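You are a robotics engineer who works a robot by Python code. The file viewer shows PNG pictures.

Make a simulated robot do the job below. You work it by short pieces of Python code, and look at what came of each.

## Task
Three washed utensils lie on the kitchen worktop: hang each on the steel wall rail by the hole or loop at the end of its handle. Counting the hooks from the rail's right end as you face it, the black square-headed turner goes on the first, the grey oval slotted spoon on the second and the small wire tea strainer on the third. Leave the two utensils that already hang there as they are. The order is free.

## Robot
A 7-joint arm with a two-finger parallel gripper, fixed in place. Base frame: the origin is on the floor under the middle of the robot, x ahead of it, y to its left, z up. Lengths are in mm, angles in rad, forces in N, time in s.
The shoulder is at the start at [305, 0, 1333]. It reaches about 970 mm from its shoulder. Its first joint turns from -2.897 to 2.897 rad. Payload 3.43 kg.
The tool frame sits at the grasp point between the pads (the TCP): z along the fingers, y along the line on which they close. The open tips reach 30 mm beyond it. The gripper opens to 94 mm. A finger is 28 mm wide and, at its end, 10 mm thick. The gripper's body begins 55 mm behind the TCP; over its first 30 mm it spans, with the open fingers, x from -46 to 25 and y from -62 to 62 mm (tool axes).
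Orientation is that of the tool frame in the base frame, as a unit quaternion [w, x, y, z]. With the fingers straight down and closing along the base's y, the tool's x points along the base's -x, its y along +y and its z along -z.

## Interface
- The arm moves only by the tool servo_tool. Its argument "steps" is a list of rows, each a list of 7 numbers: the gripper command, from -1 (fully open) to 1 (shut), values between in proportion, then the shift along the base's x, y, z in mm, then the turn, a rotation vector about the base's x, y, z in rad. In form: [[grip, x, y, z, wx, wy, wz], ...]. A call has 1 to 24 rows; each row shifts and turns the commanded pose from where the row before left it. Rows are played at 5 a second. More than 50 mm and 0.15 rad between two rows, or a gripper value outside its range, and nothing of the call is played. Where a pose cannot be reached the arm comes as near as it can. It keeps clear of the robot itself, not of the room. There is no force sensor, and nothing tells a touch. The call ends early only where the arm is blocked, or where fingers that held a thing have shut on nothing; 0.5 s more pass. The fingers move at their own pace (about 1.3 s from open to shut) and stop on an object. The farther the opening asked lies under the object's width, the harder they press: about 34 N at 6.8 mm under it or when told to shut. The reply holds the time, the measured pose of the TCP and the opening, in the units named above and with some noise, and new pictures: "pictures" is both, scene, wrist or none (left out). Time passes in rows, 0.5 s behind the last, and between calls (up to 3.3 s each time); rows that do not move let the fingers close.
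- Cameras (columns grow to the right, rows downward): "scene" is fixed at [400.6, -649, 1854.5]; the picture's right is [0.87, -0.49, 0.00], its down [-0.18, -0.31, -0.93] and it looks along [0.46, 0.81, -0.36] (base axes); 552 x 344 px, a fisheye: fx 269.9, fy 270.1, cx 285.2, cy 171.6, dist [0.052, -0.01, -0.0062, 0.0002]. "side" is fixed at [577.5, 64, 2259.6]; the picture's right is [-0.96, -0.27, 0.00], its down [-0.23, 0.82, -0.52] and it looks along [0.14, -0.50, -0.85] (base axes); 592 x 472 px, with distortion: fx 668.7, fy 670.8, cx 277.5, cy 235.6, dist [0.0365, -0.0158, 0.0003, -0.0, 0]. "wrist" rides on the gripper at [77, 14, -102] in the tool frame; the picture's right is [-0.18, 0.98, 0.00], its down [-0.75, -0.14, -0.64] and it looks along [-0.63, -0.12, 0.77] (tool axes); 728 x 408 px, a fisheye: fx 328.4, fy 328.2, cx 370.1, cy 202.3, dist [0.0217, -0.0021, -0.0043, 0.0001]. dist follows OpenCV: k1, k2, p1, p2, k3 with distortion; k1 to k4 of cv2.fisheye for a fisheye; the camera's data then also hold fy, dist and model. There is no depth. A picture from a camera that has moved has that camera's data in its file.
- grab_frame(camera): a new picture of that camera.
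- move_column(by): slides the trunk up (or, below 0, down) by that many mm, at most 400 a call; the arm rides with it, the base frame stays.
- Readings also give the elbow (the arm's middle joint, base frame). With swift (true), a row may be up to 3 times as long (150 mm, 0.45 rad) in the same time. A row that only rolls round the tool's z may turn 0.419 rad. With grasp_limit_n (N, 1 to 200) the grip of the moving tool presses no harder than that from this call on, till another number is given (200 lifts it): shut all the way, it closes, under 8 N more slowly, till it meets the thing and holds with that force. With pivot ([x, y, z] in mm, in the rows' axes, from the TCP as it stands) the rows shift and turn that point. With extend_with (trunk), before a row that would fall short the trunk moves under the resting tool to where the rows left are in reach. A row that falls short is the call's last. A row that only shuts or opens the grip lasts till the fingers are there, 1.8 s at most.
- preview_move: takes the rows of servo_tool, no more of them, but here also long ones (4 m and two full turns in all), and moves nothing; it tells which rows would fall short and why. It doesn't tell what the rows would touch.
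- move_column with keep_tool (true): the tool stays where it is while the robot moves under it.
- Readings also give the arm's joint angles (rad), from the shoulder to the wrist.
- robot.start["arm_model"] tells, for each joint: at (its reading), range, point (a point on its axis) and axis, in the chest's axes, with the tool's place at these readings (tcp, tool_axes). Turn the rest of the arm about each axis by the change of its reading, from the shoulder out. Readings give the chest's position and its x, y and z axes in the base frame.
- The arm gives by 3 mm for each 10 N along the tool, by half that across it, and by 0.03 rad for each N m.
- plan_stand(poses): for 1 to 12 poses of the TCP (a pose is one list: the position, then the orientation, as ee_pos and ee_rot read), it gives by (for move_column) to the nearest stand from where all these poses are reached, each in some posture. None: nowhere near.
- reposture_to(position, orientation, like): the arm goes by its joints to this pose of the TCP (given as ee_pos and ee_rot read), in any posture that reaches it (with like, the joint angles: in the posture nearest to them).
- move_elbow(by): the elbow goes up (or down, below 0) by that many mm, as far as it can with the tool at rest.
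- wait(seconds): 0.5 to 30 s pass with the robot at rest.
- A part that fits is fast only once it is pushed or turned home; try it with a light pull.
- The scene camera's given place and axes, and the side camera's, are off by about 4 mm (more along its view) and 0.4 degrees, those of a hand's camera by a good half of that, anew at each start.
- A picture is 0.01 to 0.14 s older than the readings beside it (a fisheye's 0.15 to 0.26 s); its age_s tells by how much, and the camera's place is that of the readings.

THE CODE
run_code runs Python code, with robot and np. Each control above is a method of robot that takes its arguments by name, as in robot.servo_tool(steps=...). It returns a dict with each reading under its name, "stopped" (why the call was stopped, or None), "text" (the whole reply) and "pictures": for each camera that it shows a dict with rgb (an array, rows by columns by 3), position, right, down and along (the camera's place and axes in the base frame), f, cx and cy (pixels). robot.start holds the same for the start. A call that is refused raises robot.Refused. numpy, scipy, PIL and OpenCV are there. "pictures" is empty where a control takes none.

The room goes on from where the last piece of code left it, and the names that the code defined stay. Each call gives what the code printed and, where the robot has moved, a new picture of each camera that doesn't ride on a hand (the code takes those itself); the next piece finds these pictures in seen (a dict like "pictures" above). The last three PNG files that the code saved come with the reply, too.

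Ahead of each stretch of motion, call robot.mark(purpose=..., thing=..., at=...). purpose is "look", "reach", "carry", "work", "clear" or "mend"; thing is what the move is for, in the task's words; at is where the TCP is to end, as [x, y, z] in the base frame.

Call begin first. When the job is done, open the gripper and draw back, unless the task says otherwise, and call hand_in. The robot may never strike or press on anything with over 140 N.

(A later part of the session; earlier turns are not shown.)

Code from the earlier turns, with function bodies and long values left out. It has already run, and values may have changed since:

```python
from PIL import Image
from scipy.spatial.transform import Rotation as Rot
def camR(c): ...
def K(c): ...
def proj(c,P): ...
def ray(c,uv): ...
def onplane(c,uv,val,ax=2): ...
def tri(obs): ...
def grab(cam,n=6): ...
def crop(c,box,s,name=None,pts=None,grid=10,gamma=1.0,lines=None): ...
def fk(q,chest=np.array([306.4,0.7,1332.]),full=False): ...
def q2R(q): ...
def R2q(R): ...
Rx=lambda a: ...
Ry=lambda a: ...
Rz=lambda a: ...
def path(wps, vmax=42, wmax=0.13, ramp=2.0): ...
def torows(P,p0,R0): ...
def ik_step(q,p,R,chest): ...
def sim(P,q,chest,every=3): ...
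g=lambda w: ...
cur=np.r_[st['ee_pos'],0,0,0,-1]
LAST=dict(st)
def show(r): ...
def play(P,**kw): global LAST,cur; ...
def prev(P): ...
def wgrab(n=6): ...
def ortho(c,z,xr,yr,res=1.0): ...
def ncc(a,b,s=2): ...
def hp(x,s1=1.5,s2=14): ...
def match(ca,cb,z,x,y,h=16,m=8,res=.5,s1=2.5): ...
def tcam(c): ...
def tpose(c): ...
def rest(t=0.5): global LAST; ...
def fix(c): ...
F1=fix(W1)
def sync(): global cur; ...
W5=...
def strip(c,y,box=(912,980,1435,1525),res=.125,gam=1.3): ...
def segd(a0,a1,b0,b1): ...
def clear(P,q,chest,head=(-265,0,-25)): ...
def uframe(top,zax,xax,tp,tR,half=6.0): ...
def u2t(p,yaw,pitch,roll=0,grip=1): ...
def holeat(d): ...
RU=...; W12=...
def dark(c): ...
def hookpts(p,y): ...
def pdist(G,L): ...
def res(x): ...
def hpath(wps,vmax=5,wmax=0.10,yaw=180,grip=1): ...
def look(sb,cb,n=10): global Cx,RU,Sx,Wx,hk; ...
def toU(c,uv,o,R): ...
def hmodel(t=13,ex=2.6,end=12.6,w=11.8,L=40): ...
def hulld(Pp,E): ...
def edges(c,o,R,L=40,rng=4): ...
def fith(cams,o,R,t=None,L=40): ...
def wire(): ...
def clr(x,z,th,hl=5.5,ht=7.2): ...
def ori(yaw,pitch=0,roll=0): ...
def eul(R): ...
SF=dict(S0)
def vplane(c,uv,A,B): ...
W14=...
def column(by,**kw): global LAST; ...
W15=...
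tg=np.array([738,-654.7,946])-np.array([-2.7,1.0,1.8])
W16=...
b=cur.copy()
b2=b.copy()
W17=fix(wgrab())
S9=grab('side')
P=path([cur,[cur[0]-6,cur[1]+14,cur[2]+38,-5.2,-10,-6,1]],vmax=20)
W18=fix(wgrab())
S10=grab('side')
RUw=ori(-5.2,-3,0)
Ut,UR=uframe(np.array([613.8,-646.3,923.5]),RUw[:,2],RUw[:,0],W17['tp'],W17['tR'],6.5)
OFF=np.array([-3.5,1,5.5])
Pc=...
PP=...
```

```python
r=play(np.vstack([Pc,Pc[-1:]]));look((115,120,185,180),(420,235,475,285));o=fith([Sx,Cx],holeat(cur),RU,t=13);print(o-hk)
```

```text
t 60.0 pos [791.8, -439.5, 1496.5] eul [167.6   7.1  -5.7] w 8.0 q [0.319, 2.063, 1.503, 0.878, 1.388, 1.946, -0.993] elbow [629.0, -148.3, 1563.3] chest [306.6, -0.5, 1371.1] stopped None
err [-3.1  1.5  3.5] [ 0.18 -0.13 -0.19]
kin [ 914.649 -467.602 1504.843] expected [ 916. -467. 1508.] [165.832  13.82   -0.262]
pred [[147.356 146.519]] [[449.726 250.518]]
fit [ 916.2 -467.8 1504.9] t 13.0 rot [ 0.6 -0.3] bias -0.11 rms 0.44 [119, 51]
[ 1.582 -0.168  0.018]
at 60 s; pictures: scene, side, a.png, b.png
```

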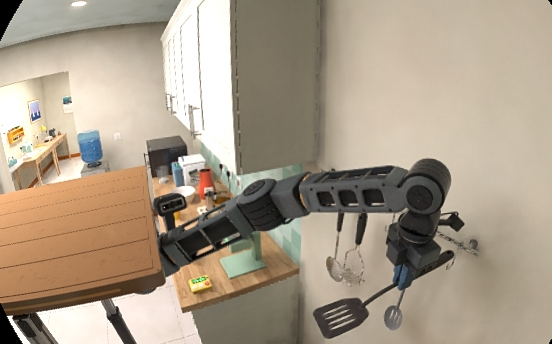

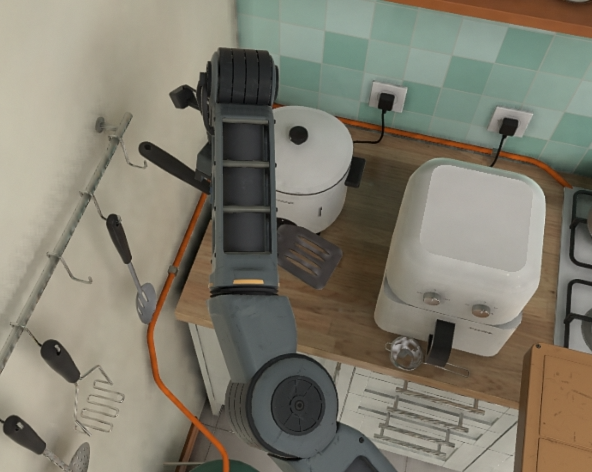

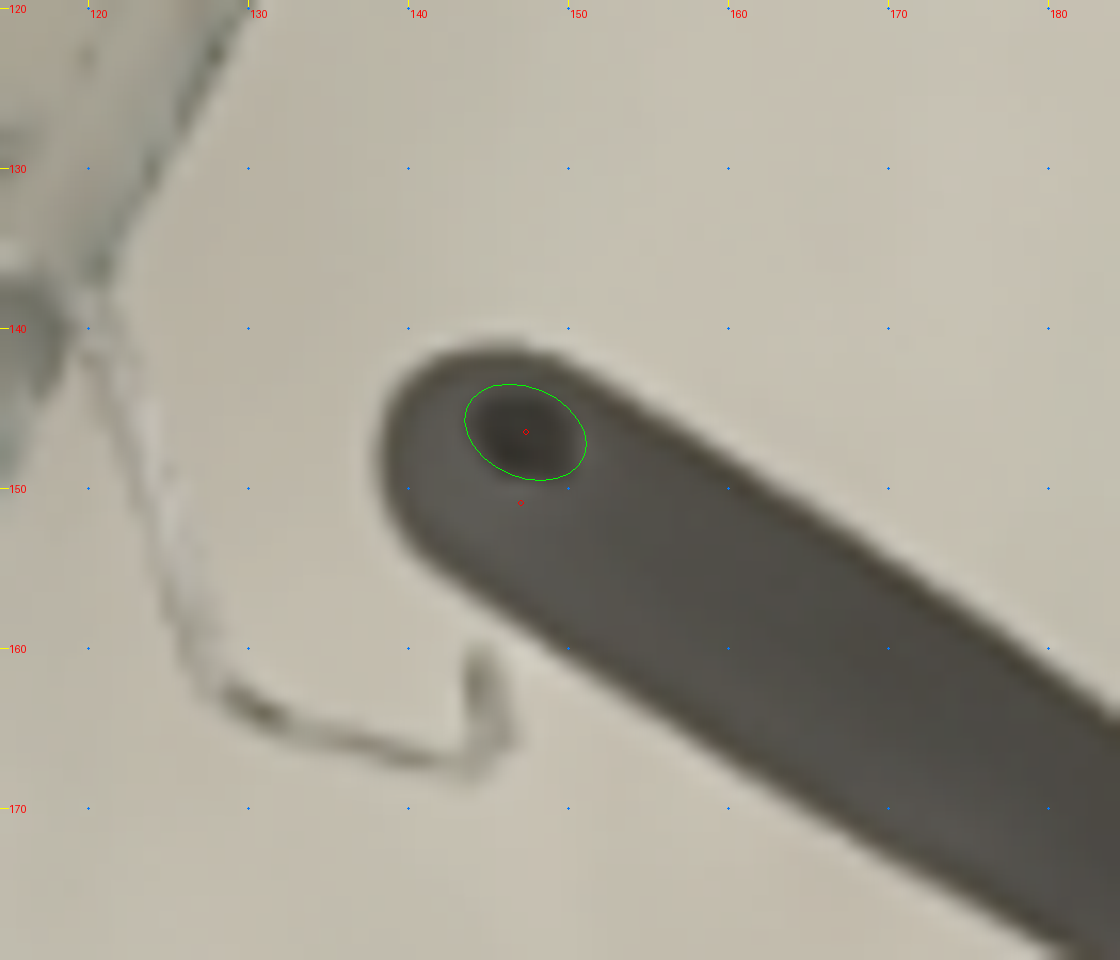

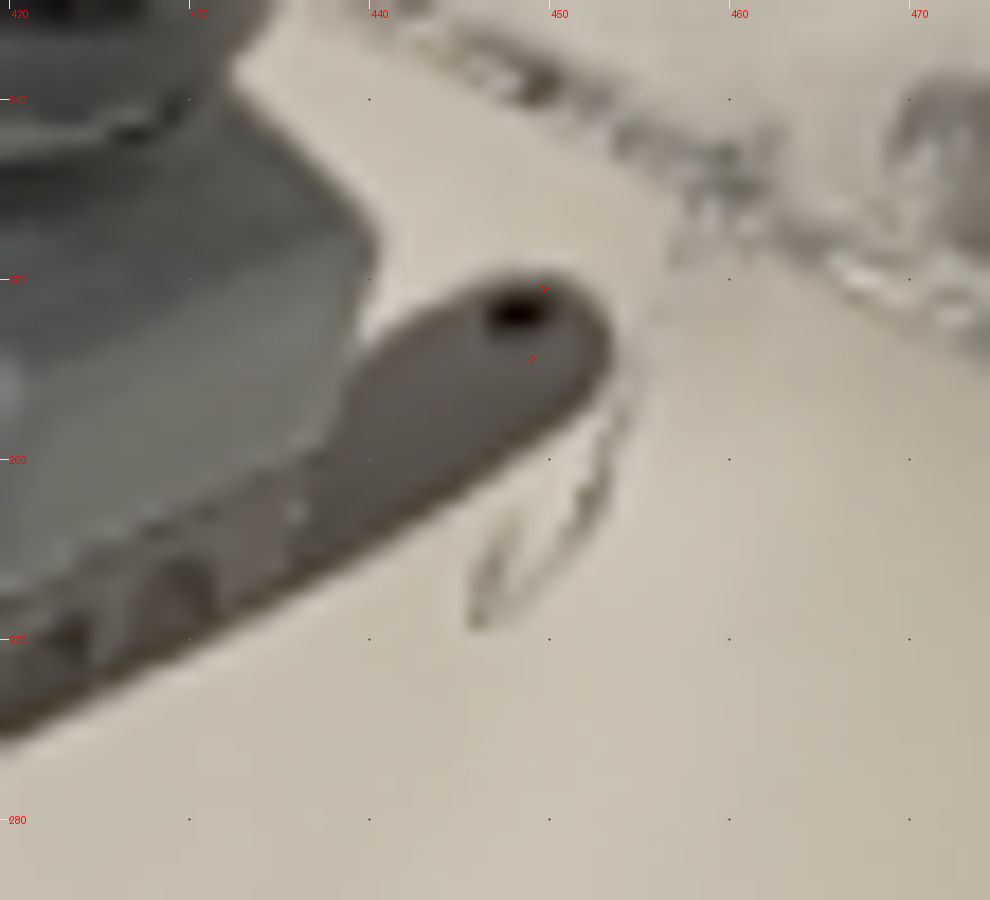

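```python
T3=tri([(Sx,(147.3,146.8)),(Cx,(448.3,251.9))]);oc=T3[0]+6.5*RU[:,2];print(T3,oc,o)
def hpath2(wps,vmax=5,wmax=0.10,grip=1):
    Q=path([np.r_[w[:3],w[4],w[3],0,grip] for w in wps],vmax=vmax,wmax=wmax)
    return np.array([u2t(q[:3],q[3],q[4],q[5],q[6]) for q in Q])
OFF=OFF+((oc+o)/2-holeat(cur));print(OFF)
P=hpath2([np.r_[holeat(cur),14,166],[923,-468.5,1494,13.5,166],[926.3,-469,1483,13,166]],vmax=9)
if prev(P):
    r=play(np.vstack([P,P[-1:]]));look((115,130,185,190),(420,240,475,290));o=fith([Sx,Cx],holeat(cur),RU,t=13,L=25);print(o-hk)
```

```text
(array([ 913.935, -466.157, 1511.284]), [1.9, 1.9]) [ 915.448 -466.509 1504.972] [ 916.231 -467.77  1504.861]
[-3.66   0.86   2.417]
5 every row is in reach
t 61.6 pos [803.5, -441.7, 1477.3] eul [167.9   6.   -5.7] w 8.0 q [0.325, 2.032, 1.517, 0.853, 1.395, 1.932, -0.979] elbow [634.0, -152.9, 1551.8] chest [306.6, -0.5, 1371.1] stopped None
err [-1.7  1.1  4. ] [0.15 0.02 0.22]
kin [ 927.501 -468.51  1482.615] expected [ 926.3 -469.  1483. ] [166.215  12.924  -0.125]
pred [[144.012 154.89 ]] [[449.475 258.162]]
fit [ 927.8 -468.3 1483.5] t 13.0 rot [ 1.4 -1. ] bias -0.05 rms 0.23 [85, 39]
[0.323 0.192 0.895]
at 62 s; pictures: scene, side, a.png, b.png
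```

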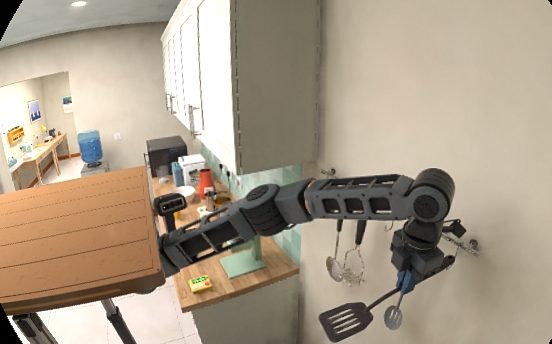

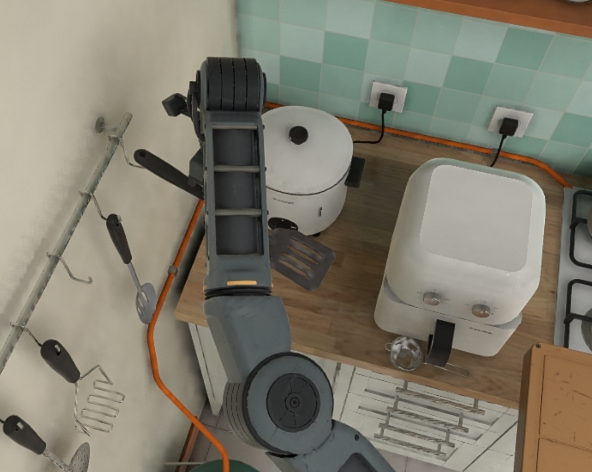

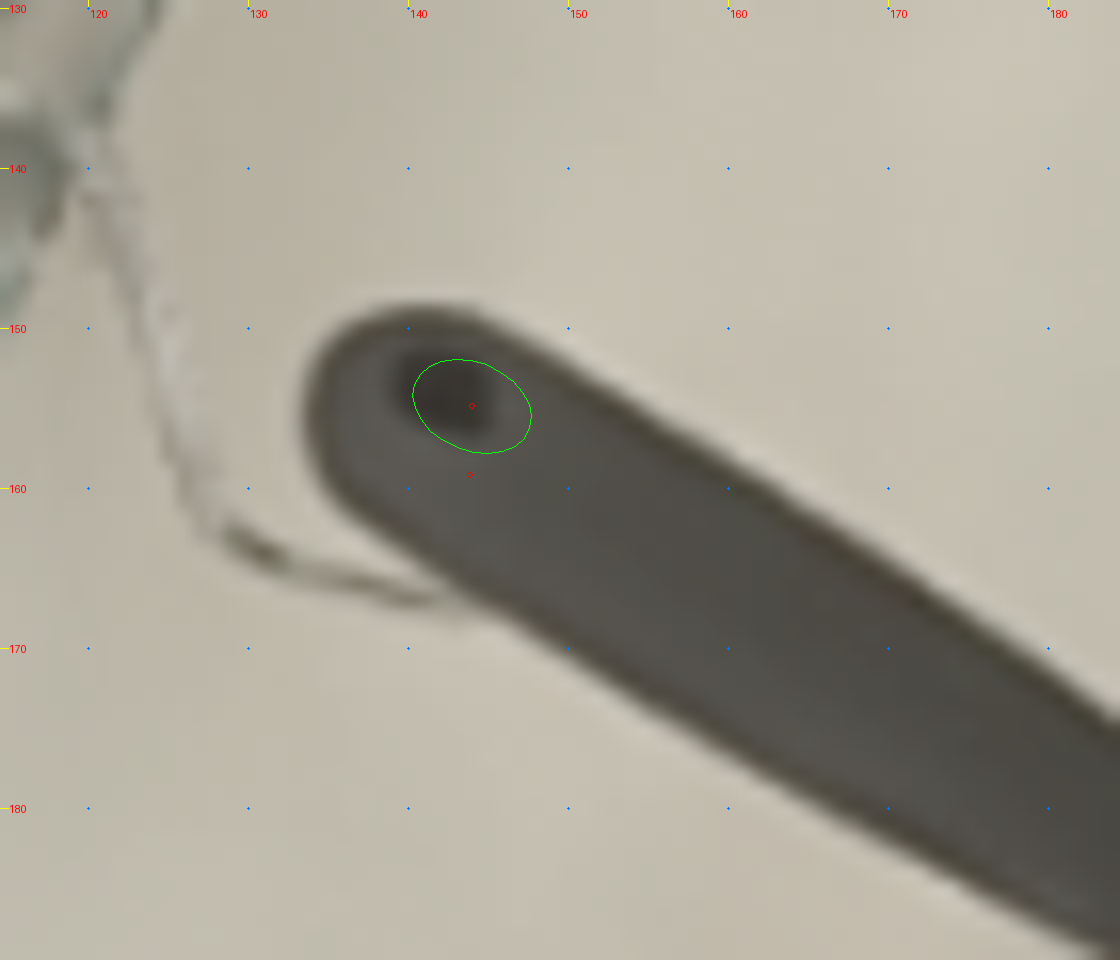

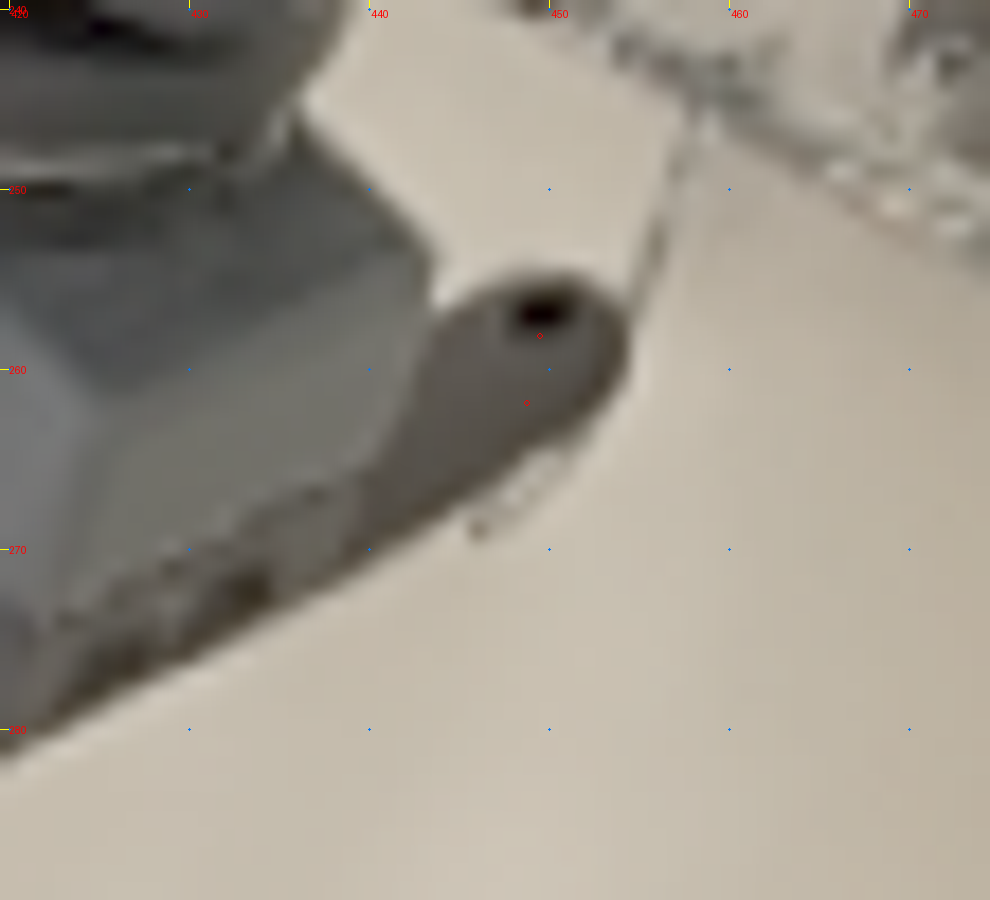

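```python
T3=tri([(Sx,(142.5,154.1)),(Cx,(449.6,256.9))]);oc=T3[0]+6.5*RU[:,2];print(T3,oc,o)
OFF=OFF+0.7*((oc+o)/2-holeat(cur));print(OFF)
P=hpath2([np.r_[holeat(cur),13,166],[926.3,-469.1,1479,13,166],[927.4,-469.3,1468,14.5,167],[928,-469.3,1464.8,19,170]],vmax=3.5,wmax=.06)
if prev(P):
    r=play(np.vstack([P,P[-1:]]));look((115,130,185,190),(420,240,475,290));o=fith([Sx,Cx],holeat(cur),RU,t=13,L=15);print(o-hk)
```

```text
(array([ 926.354, -467.604, 1491.249]), [0.2, 0.2]) [ 927.77  -467.937 1484.914] [ 927.824 -468.318 1483.509]
[-2.613  1.471  3.265]
9 every row is in reach
t 64.1 pos [802.9, -451.9, 1444.8] eul [172.1  11.7  -5.4] w 8.0 q [0.281, 2.009, 1.538, 1.011, 1.443, 1.831, -1.138] elbow [646.3, -136.3, 1540.6] chest [306.7, -0.5, 1371.1] stopped None
err [-2.8  0.8  3.8] [ 0.11  0.31 -0.07]
kin [ 927.287 -470.485 1463.686] expected [ 928.  -469.3 1464.8] [169.817  18.579  -0.09 ]
pred [[145.5   162.356]] [[447.468 264.368]]
fit [ 928.2 -469.6 1465.2] t 13.0 rot [ 0.5 -0.9] bias -0.13 rms 0.2 [66, 40]
[0.946 0.865 1.505]
at 64 s; pictures: scene, side, a.png, b.png
```

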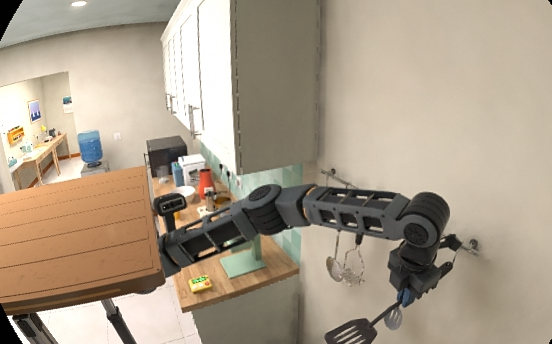

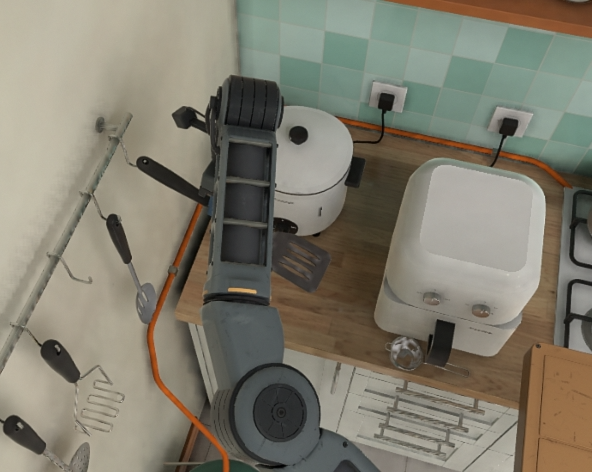

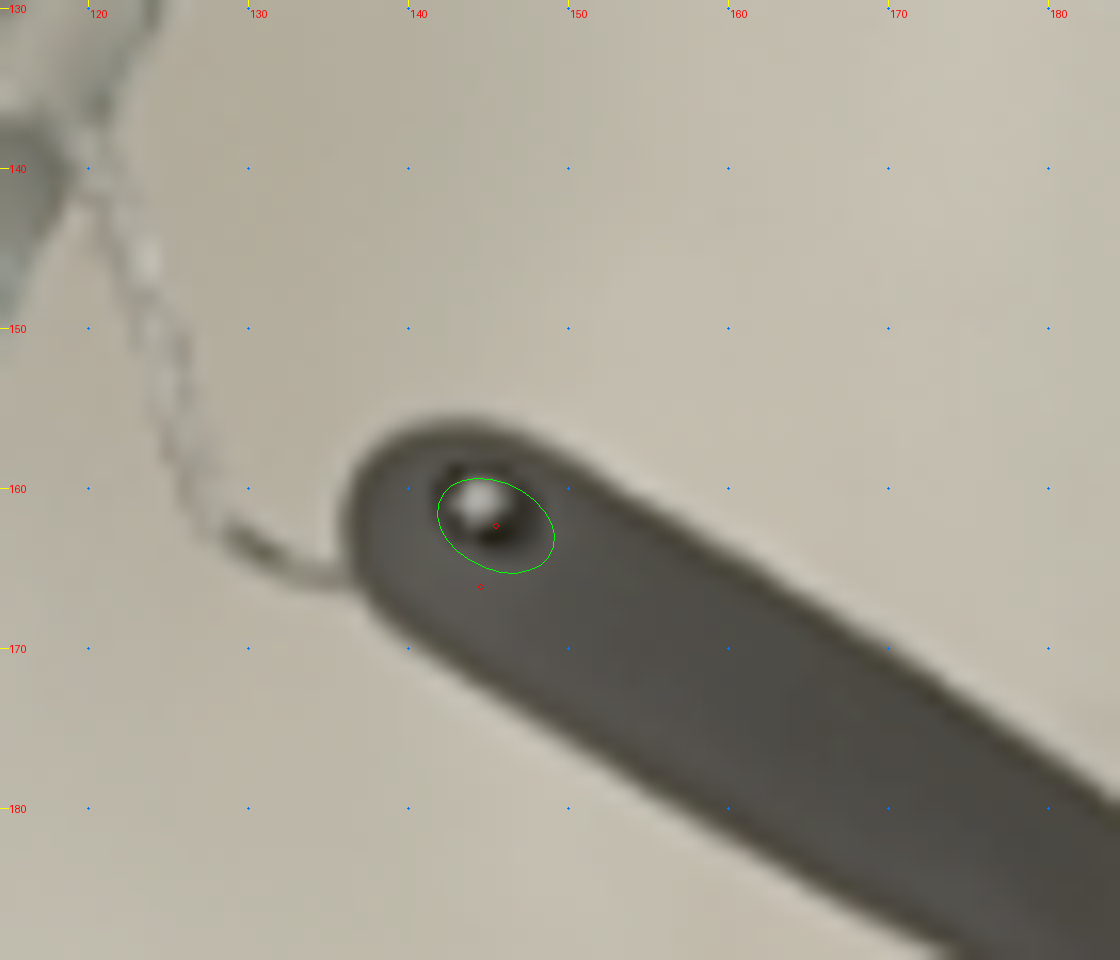

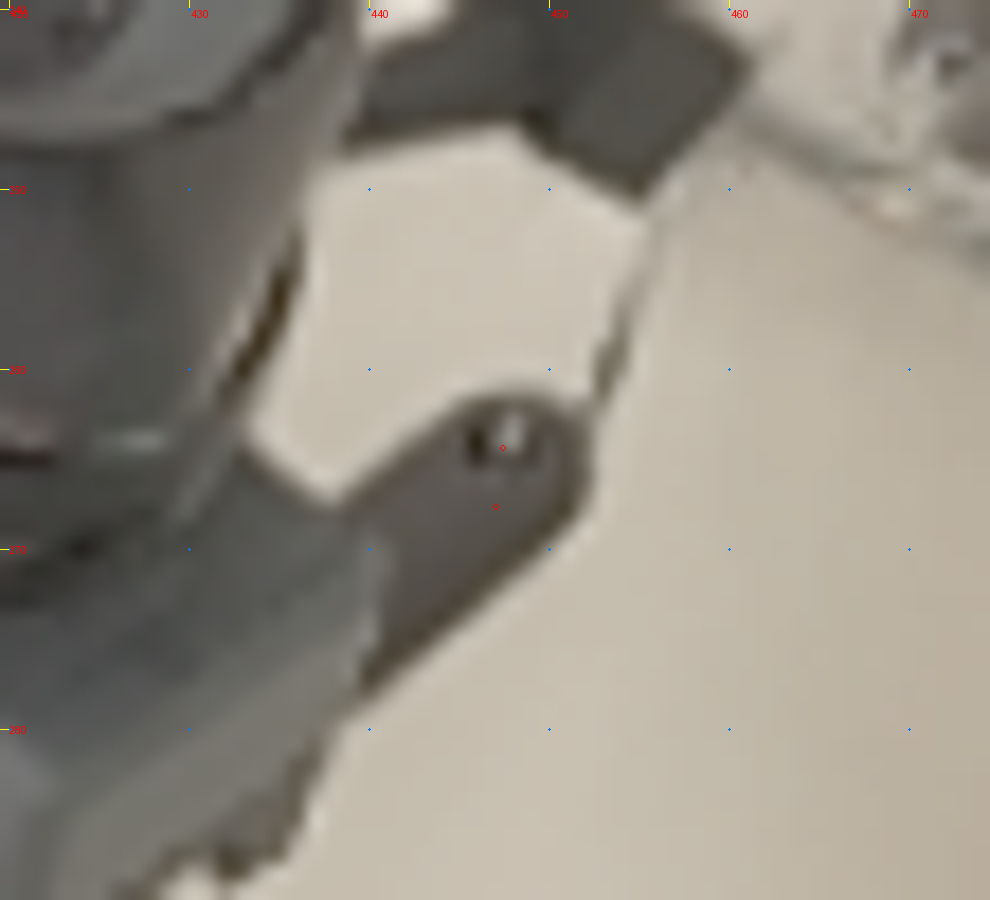

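```python
y1=-469.3;Wref=Wx
P=hpath2([np.r_[holeat(cur),19,170],[928.6,y1,1462.6,25,174],[930,y1,1460.2,35,178],[931.6,y1,1458.2,45,180],[933.7,y1,1456.7,56,180]],vmax=3.5,wmax=.075)
if prev(P):
    r=play(np.vstack([P,P[-1:]]));look((115,135,185,195),(420,245,475,295));o=fith([Sx,Cx],holeat(cur),RU,t=13,L=30);print(o-hk)
    Image.fromarray(np.hstack([np.array(crop(c,(280,0,450,170),3,gamma=.5)) for c in (Wref,Wx)])).save('c.png')
```

```text
12 every row is in reach
t 67.0 pos [845.2, -473.1, 1364.3] eul [184.8  49.   -3.1] w 8.1 q [0.262, 1.96, 1.752, 1.381, 2.0, 1.62, -1.667] elbow [657.4, -131.3, 1519.3] chest [306.6, -0.7, 1371.0] stopped None
err [-2.8  1.6  3.2] [ 0.15  0.08 -0.19]
kin [ 932.157 -470.265 1455.814] expected [ 933.7 -469.3 1456.7] [179.808  55.824  -0.116]
pred [[145.111 166.116]] [[446.811 267.476]]
fit [ 932.1 -469.4 1456.7] t 13.0 rot [-0.6 -0.1] bias 0.05 rms 0.33 [82, 61]
[-0.011  0.874  0.922]
at 67 s; pictures: scene, side, a.png, b.png, c.png
```

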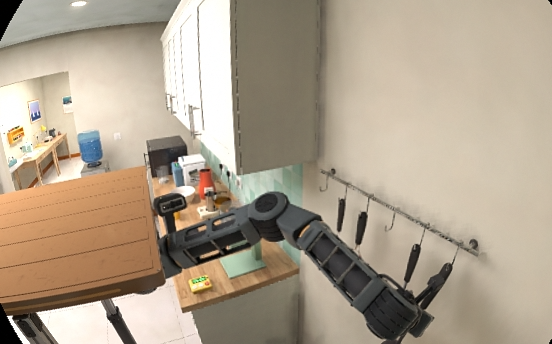

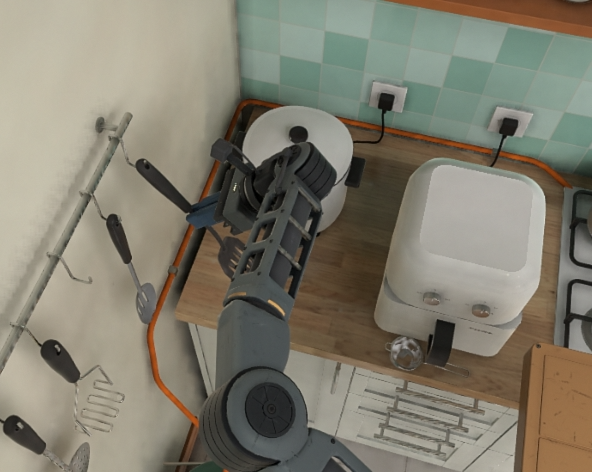

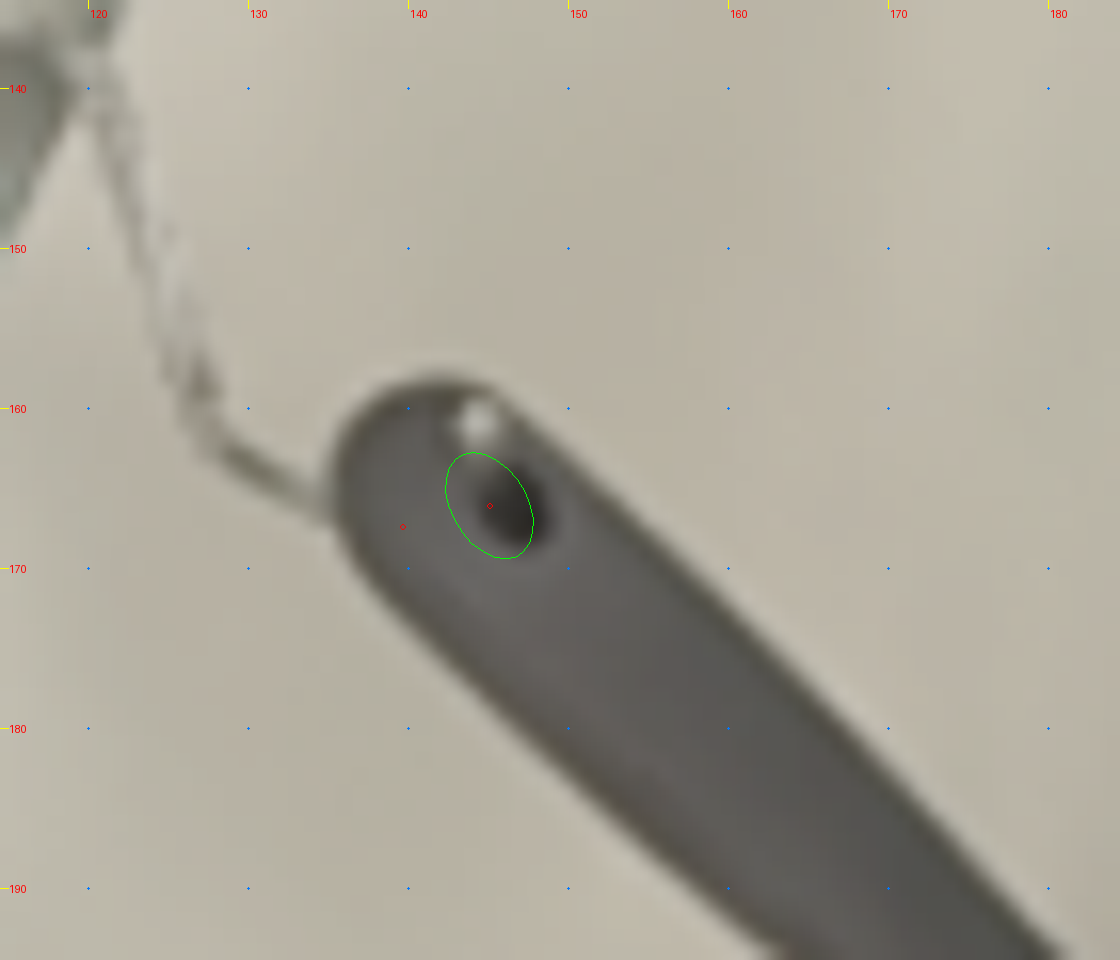

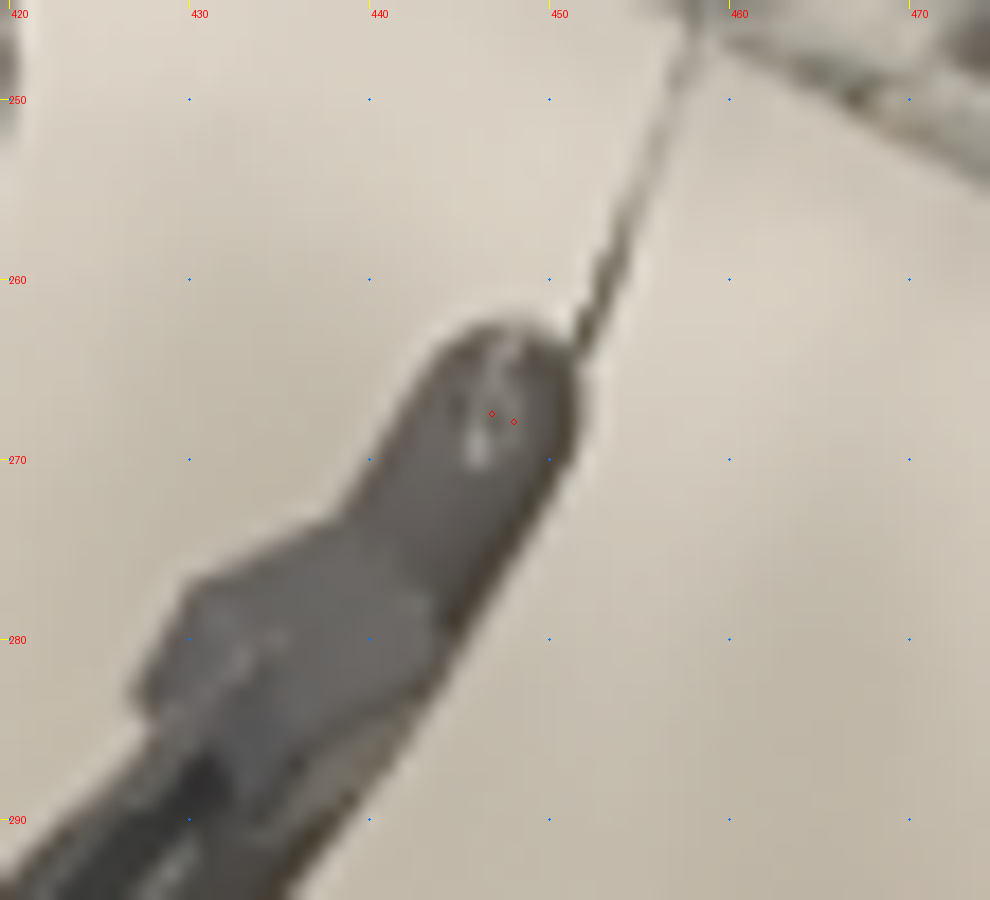

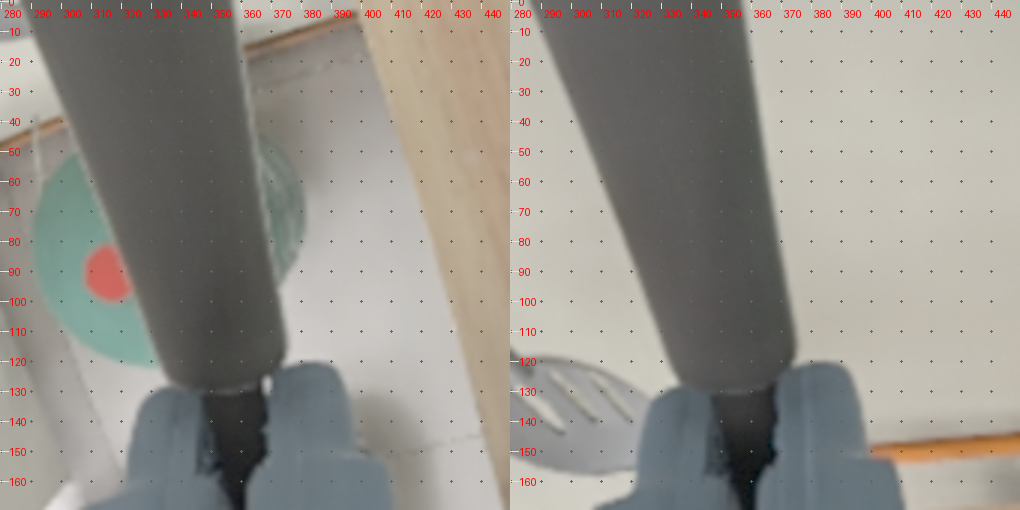

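```python
OFF=OFF+np.array([-1.4,0,0])
P=hpath2([np.r_[holeat(cur),56,180],[936.2,y1,1454.7,68,180],[939.3,y1,1453.2,80,180],[941,y1,1452,86,180]],vmax=3.5,wmax=.075)
if prev(P):
    r=play(np.vstack([P,P[-1:]]));look((115,135,185,195),(420,245,475,295));o=fith([Sx,Cx],holeat(cur),RU,t=13,L=30);print(o-hk)
```

```text
9 every row is in reach
t 69.2 pos [910.9, -473.6, 1329.8] eul [185.6  79.   -0.1] w 8.1 q [0.319, 1.89, 2.033, 1.377, 2.508, 1.569, -1.937] elbow [662.8, -154.6, 1483.2] chest [306.7, -0.6, 1371.0] stopped None
err [-3.8  1.1  5.2] [ 0.09 -0.01 -0.2 ]
kin [ 940.178 -470.599 1451.9  ] expected [ 941.  -469.3 1452. ] [180.032  85.844  -0.02 ]
pred [[142.049 168.318]] [[447.17  268.892]]
fit [ 942.2 -470.5 1451.9] t 13.0 rot [-0.8  0.1] bias 0.03 rms 0.41 [69, 53]
[2.05  0.051 0.049]
at 69 s; pictures: scene, side, a.png, b.png
```

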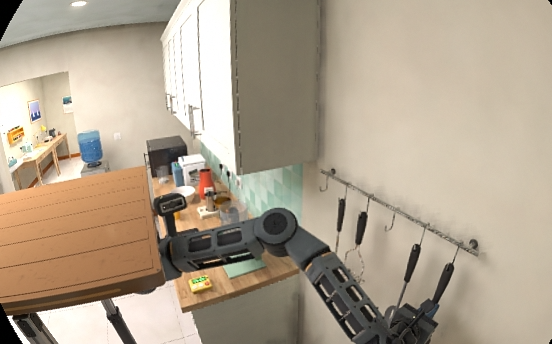

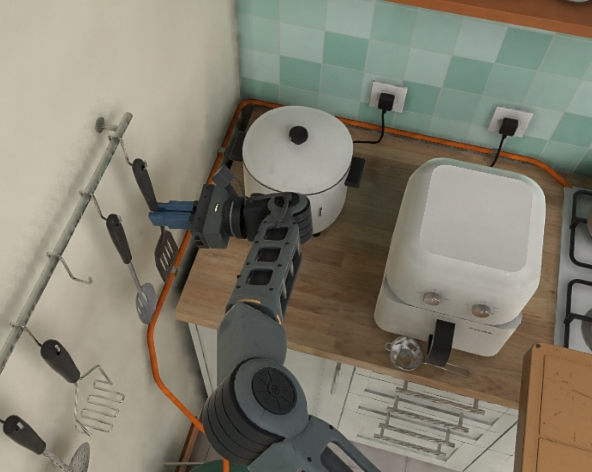

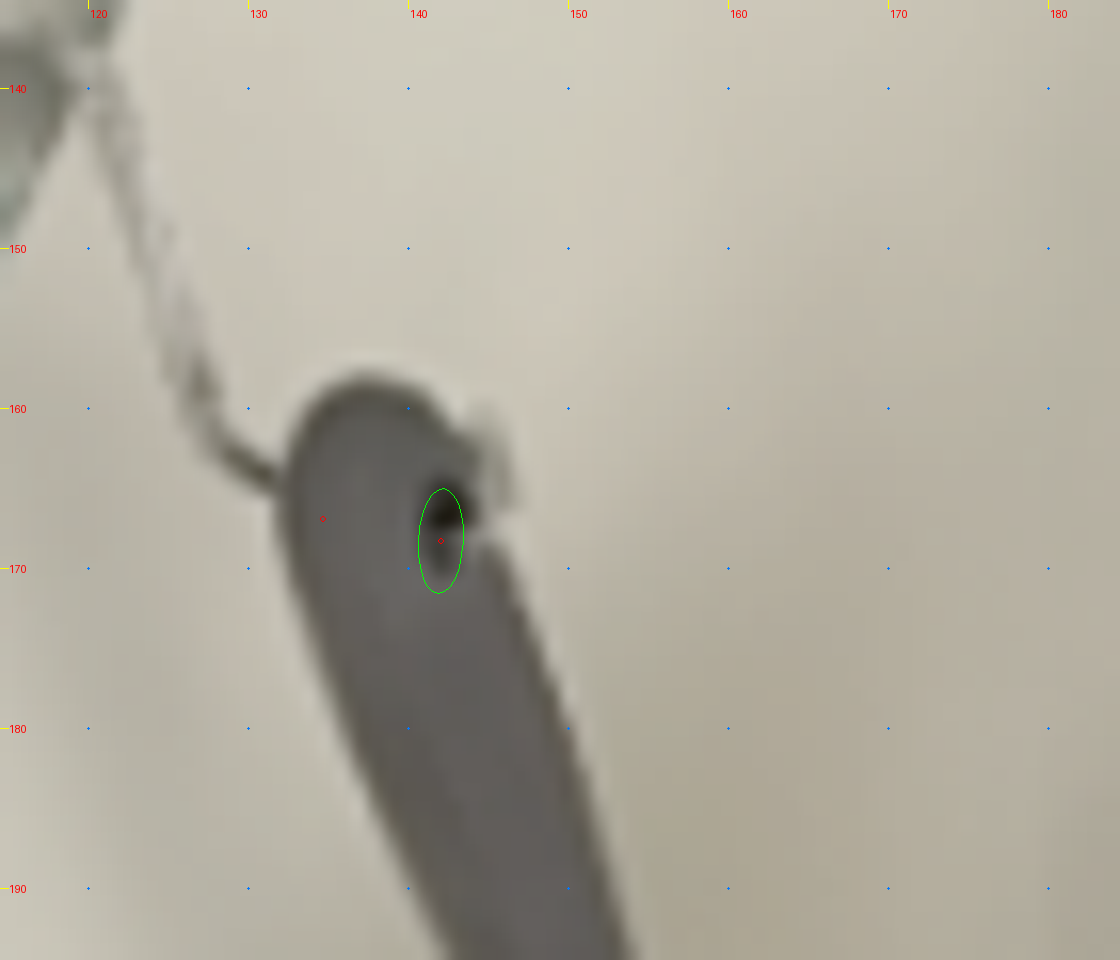

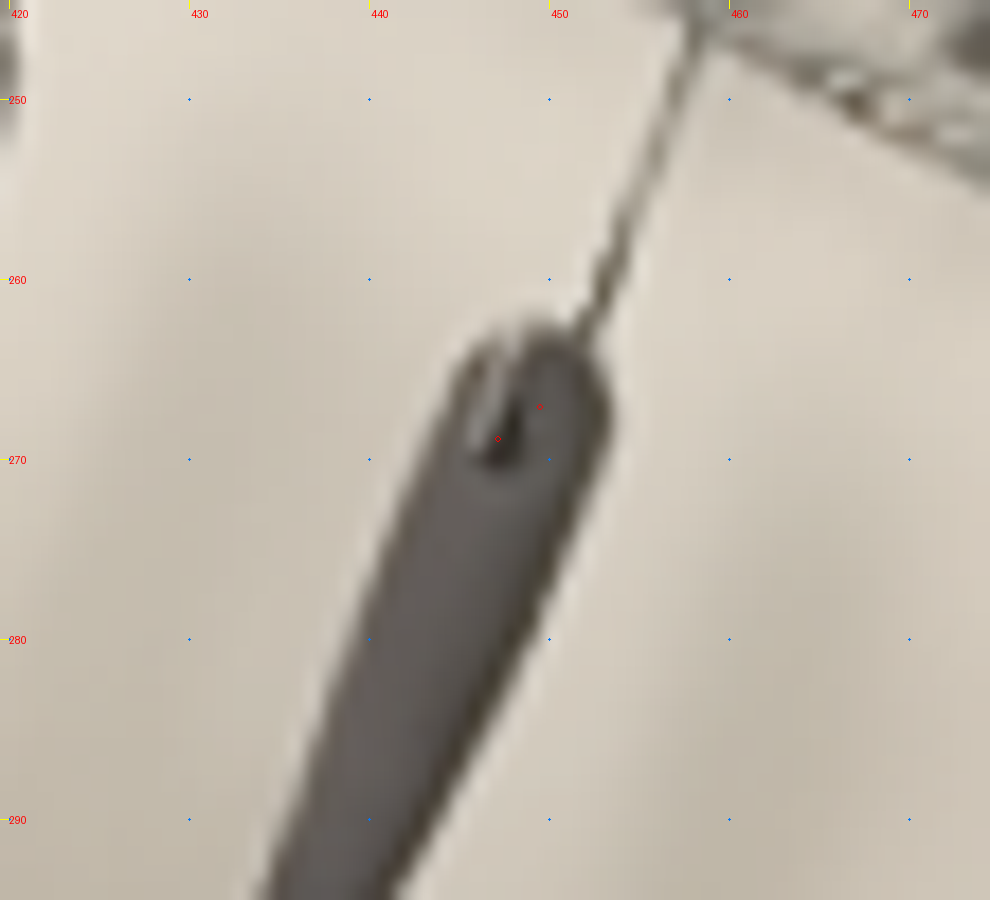

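```python
b=cur.copy();b[6]=g(38);b[2]-=0.8
robot.mark(purpose='clear',thing='black square-headed turner',at=[835,-476,1325])
P=np.vstack([b,b,path([b,[878,-477,1327,185,77,0,g(38)],[838,-476,1322,180,70,0,g(38)]],vmax=25)])
if prev(P):
    r=play(P);S11=grab('side',10)
crop(S11,(370,305,485,395),10,'a.png',gamma=.6)
crop(W5,(220,0,460,60),6,'b.png',gamma=.6)
SF2=dict(S11);SF2['position']=SF['position']
for z in (920,930,940,950):
    print(z,'rim c',onplane(SF,(405.7,352.8),z).round(1),onplane(F1,(303.7,104),z).round(1),'end',onplane(SF,(468.3,373),z).round(1),onplane(F1,(293.5,8.3),z).round(1))
    print('   lug',onplane(SF,(385,345.5),z).round(1),onplane(F1,(308,141.7),z).round(1),onplane(W14,(517.3,18),z).round(1),onplane(W5,(353,2),z).round(1))
    print('   root',onplane(SF,(421,362),z).round(1),onplane(W14,(560,8.5),z).round(1))
```

```text
8 every row is in reach
t 72.0 pos [835.1, -475.0, 1325.8] eul [180.   70.   -0.2] w 38.1 q [0.258, 1.948, 1.927, 1.627, 2.374, 1.607, -1.958] elbow [658.7, -132.8, 1506.7] chest [306.6, -0.5, 1370.8] stopped None
err [-2.9  1.   3.8] [ 0.16 -0.05 -0.03]
920 rim c [ 452.9 -513.6  920. ] [ 448.5 -513.   920. ] end [ 320.6 -504.6  920. ] [ 316.2 -506.6  920. ]
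   lug [ 498.  -518.1  920. ] [ 497.3 -516.1  920. ] [ 484.8 -507.4  920. ] [ 496.5 -508.7  920. ]
   root [ 418.6 -502.1  920. ] [ 409.6 -497.9  920. ]
930 rim c [ 453.8 -509.3  930. ] [ 449.9 -510.3  930. ] end [ 322.5 -500.4  930. ] [ 320.8 -504.   930. ]
   lug [ 498.5 -513.7  930. ] [ 497.5 -513.3  930. ] [ 489.3 -507.1  930. ] [ 497.5 -508.1  930. ]
   root [ 419.8 -497.8  930. ] [ 415.7 -497.7  930. ]
940 rim c [ 454.7 -505.   940. ] [ 451.2 -507.5  940. ] end [ 324.4 -496.1  940. ] [ 325.4 -501.4  940. ]
   lug [ 499.1 -509.4  940. ] [ 497.7 -510.5  940. ] [ 493.8 -506.7  940. ] [ 498.4 -507.4  940. ]
   root [ 420.9 -493.6  940. ] [ 421.8 -497.6  940. ]
950 rim c [ 455.6 -500.7  950. ] [ 452.6 -504.8  950. ] end [ 326.3 -491.8  950. ] [ 330.  -498.8  950. ]
   lug [ 499.7 -505.   950. ] [ 497.9 -507.6  950. ] [ 498.4 -506.4  950. ] [ 499.4 -506.8  950. ]
   root [ 422.1 -489.4  950. ] [ 427.9 -497.4  950. ]
at 72 s; pictures: scene, side, a.png, b.png
```

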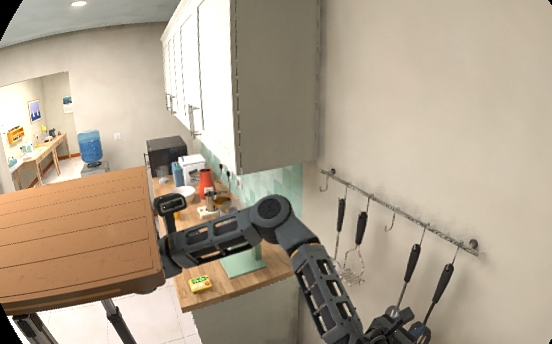

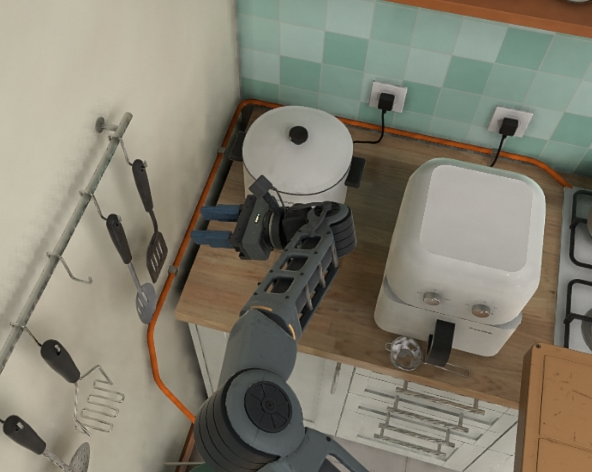

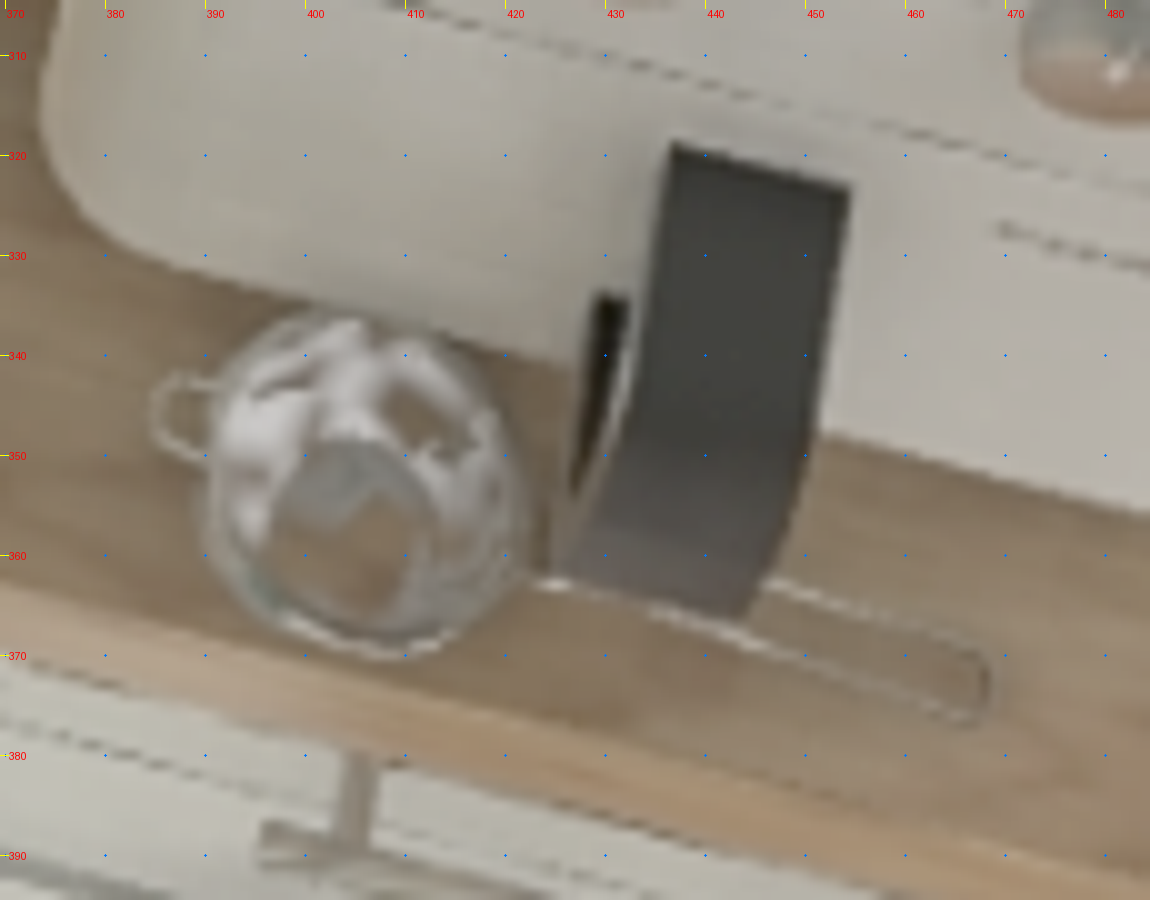

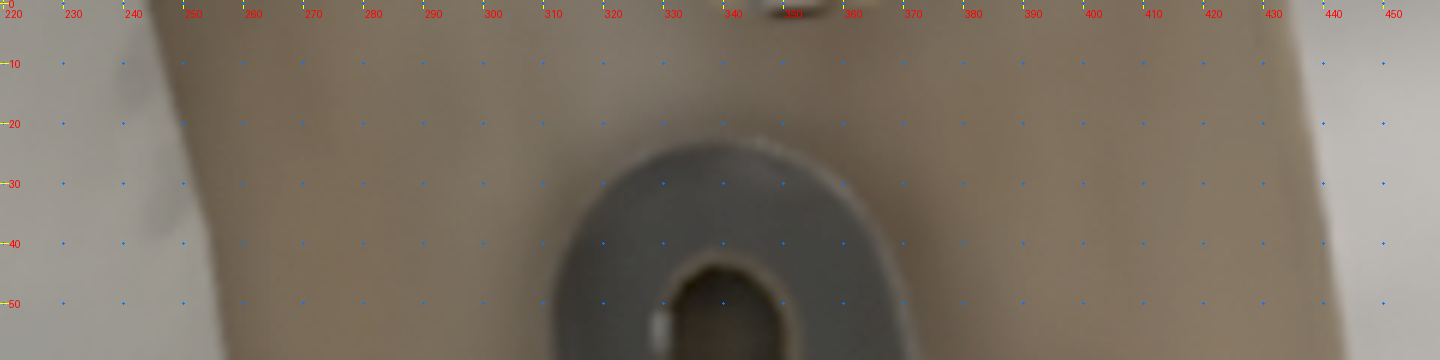

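```python
P=path([cur,[745,-445,1290,118,42,-2,g(34)],[620,-410,1205,48,25,-7,g(30)],[500,-435,1085,-4,20,-10,g(28)]],wmax=.148,ramp=1.5)
print(len(P));q=sim(P,LAST['joint angles'],LAST['chest position'])
print(np.array([d[:3]+ori(*d[3:6])@[95,17,-117] for d in P[::2]]).round(0))
if prev(P):
    robot.mark(purpose='reach',thing='small wire tea strainer',at=[456,-469,957])
    r=play(np.vstack([P,P[-1:]]) if len(P)!=24 else P);W20=fix(wgrab());crop(W20,(0,0,728,408),2,'a.png',grid=50,gamma=.7)
    crop(W20,(170,0,420,200),6,'b.png',gamma=.6)
```

```text
24
0 [ 835. -475. 1322.  178.   69.   -0.] [ 0.24  1.94  1.92  1.64  2.38  1.56 -1.94] [ 666. -125. 1506.] 0.0
3 [ 803. -464. 1314.  155.   57.   -1.] [ 0.03  1.98  1.81  1.84  2.28  1.21 -1.71] [ 677.  -48. 1524.] 0.0
6 [ 767. -452. 1300.  132.   47.   -1.] [-0.12  2.    1.76  1.92  2.05  0.87 -1.29] [ 675.    4. 1535.] 0.0
9 [ 728. -439. 1282.  108.   39.   -3.] [-0.18  2.02  1.76  1.93  1.64  0.67 -0.64] [ 672.   26. 1540.] 0.0
12 [ 686. -423. 1255.   83.   32.   -4.] [-0.2   1.93  1.72  1.93  1.36  0.76 -0.  ] [ 684.   37. 1508.] 0.0
15 [ 640. -411. 1221.   58.   27.   -6.] [-0.17  1.83  1.7   1.96  1.28  0.89  0.45] [ 696.   29. 1472.] 0.0
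18 [ 588. -412. 1176.   33.   23.   -8.] [-0.1   1.74  1.73  1.98  1.28  0.97  0.81] [ 704.   -1. 1435.] 0.0
21 [ 528. -426. 1115.    7.   21.   -9.] [0.04 1.64 1.8  1.97 1.34 1.02 1.14] [ 705.  -54. 1390.] 0.0
23 [ 500. -435. 1085.   -4.   20.  -10.] [0.11 1.58 1.84 1.94 1.37 1.03 1.29] [ 701.  -84. 1367.] 0.0
[[ 760. -489. 1453.]
 [ 755. -468. 1457.]
 [ 750. -456. 1455.]
 [ 738. -450. 1449.]
 [ 719. -448. 1438.]
 [ 691. -445. 1423.]
 [ 656. -438. 1403.]
 [ 616. -428. 1379.]
 [ 574. -415. 1351.]
 [ 533. -404. 1318.]
 [ 494. -395. 1276.]
 [ 459. -390. 1230.]]
24 every row is in reach
t 77.9 pos [496.6, -434.3, 1089.8] eul [-4.  19.8 -9.9] w 29.5 q [0.096, 1.508, 1.756, 1.957, 1.431, 1.138, 1.253] elbow [698.0, -78.9, 1338.7] chest [306.5, -0.3, 1371.0] stopped None
err [-3.4  0.7  4.8] [ 0.08 -0.21  0.04]
at 78 s; pictures: scene, side, a.png, b.png
```

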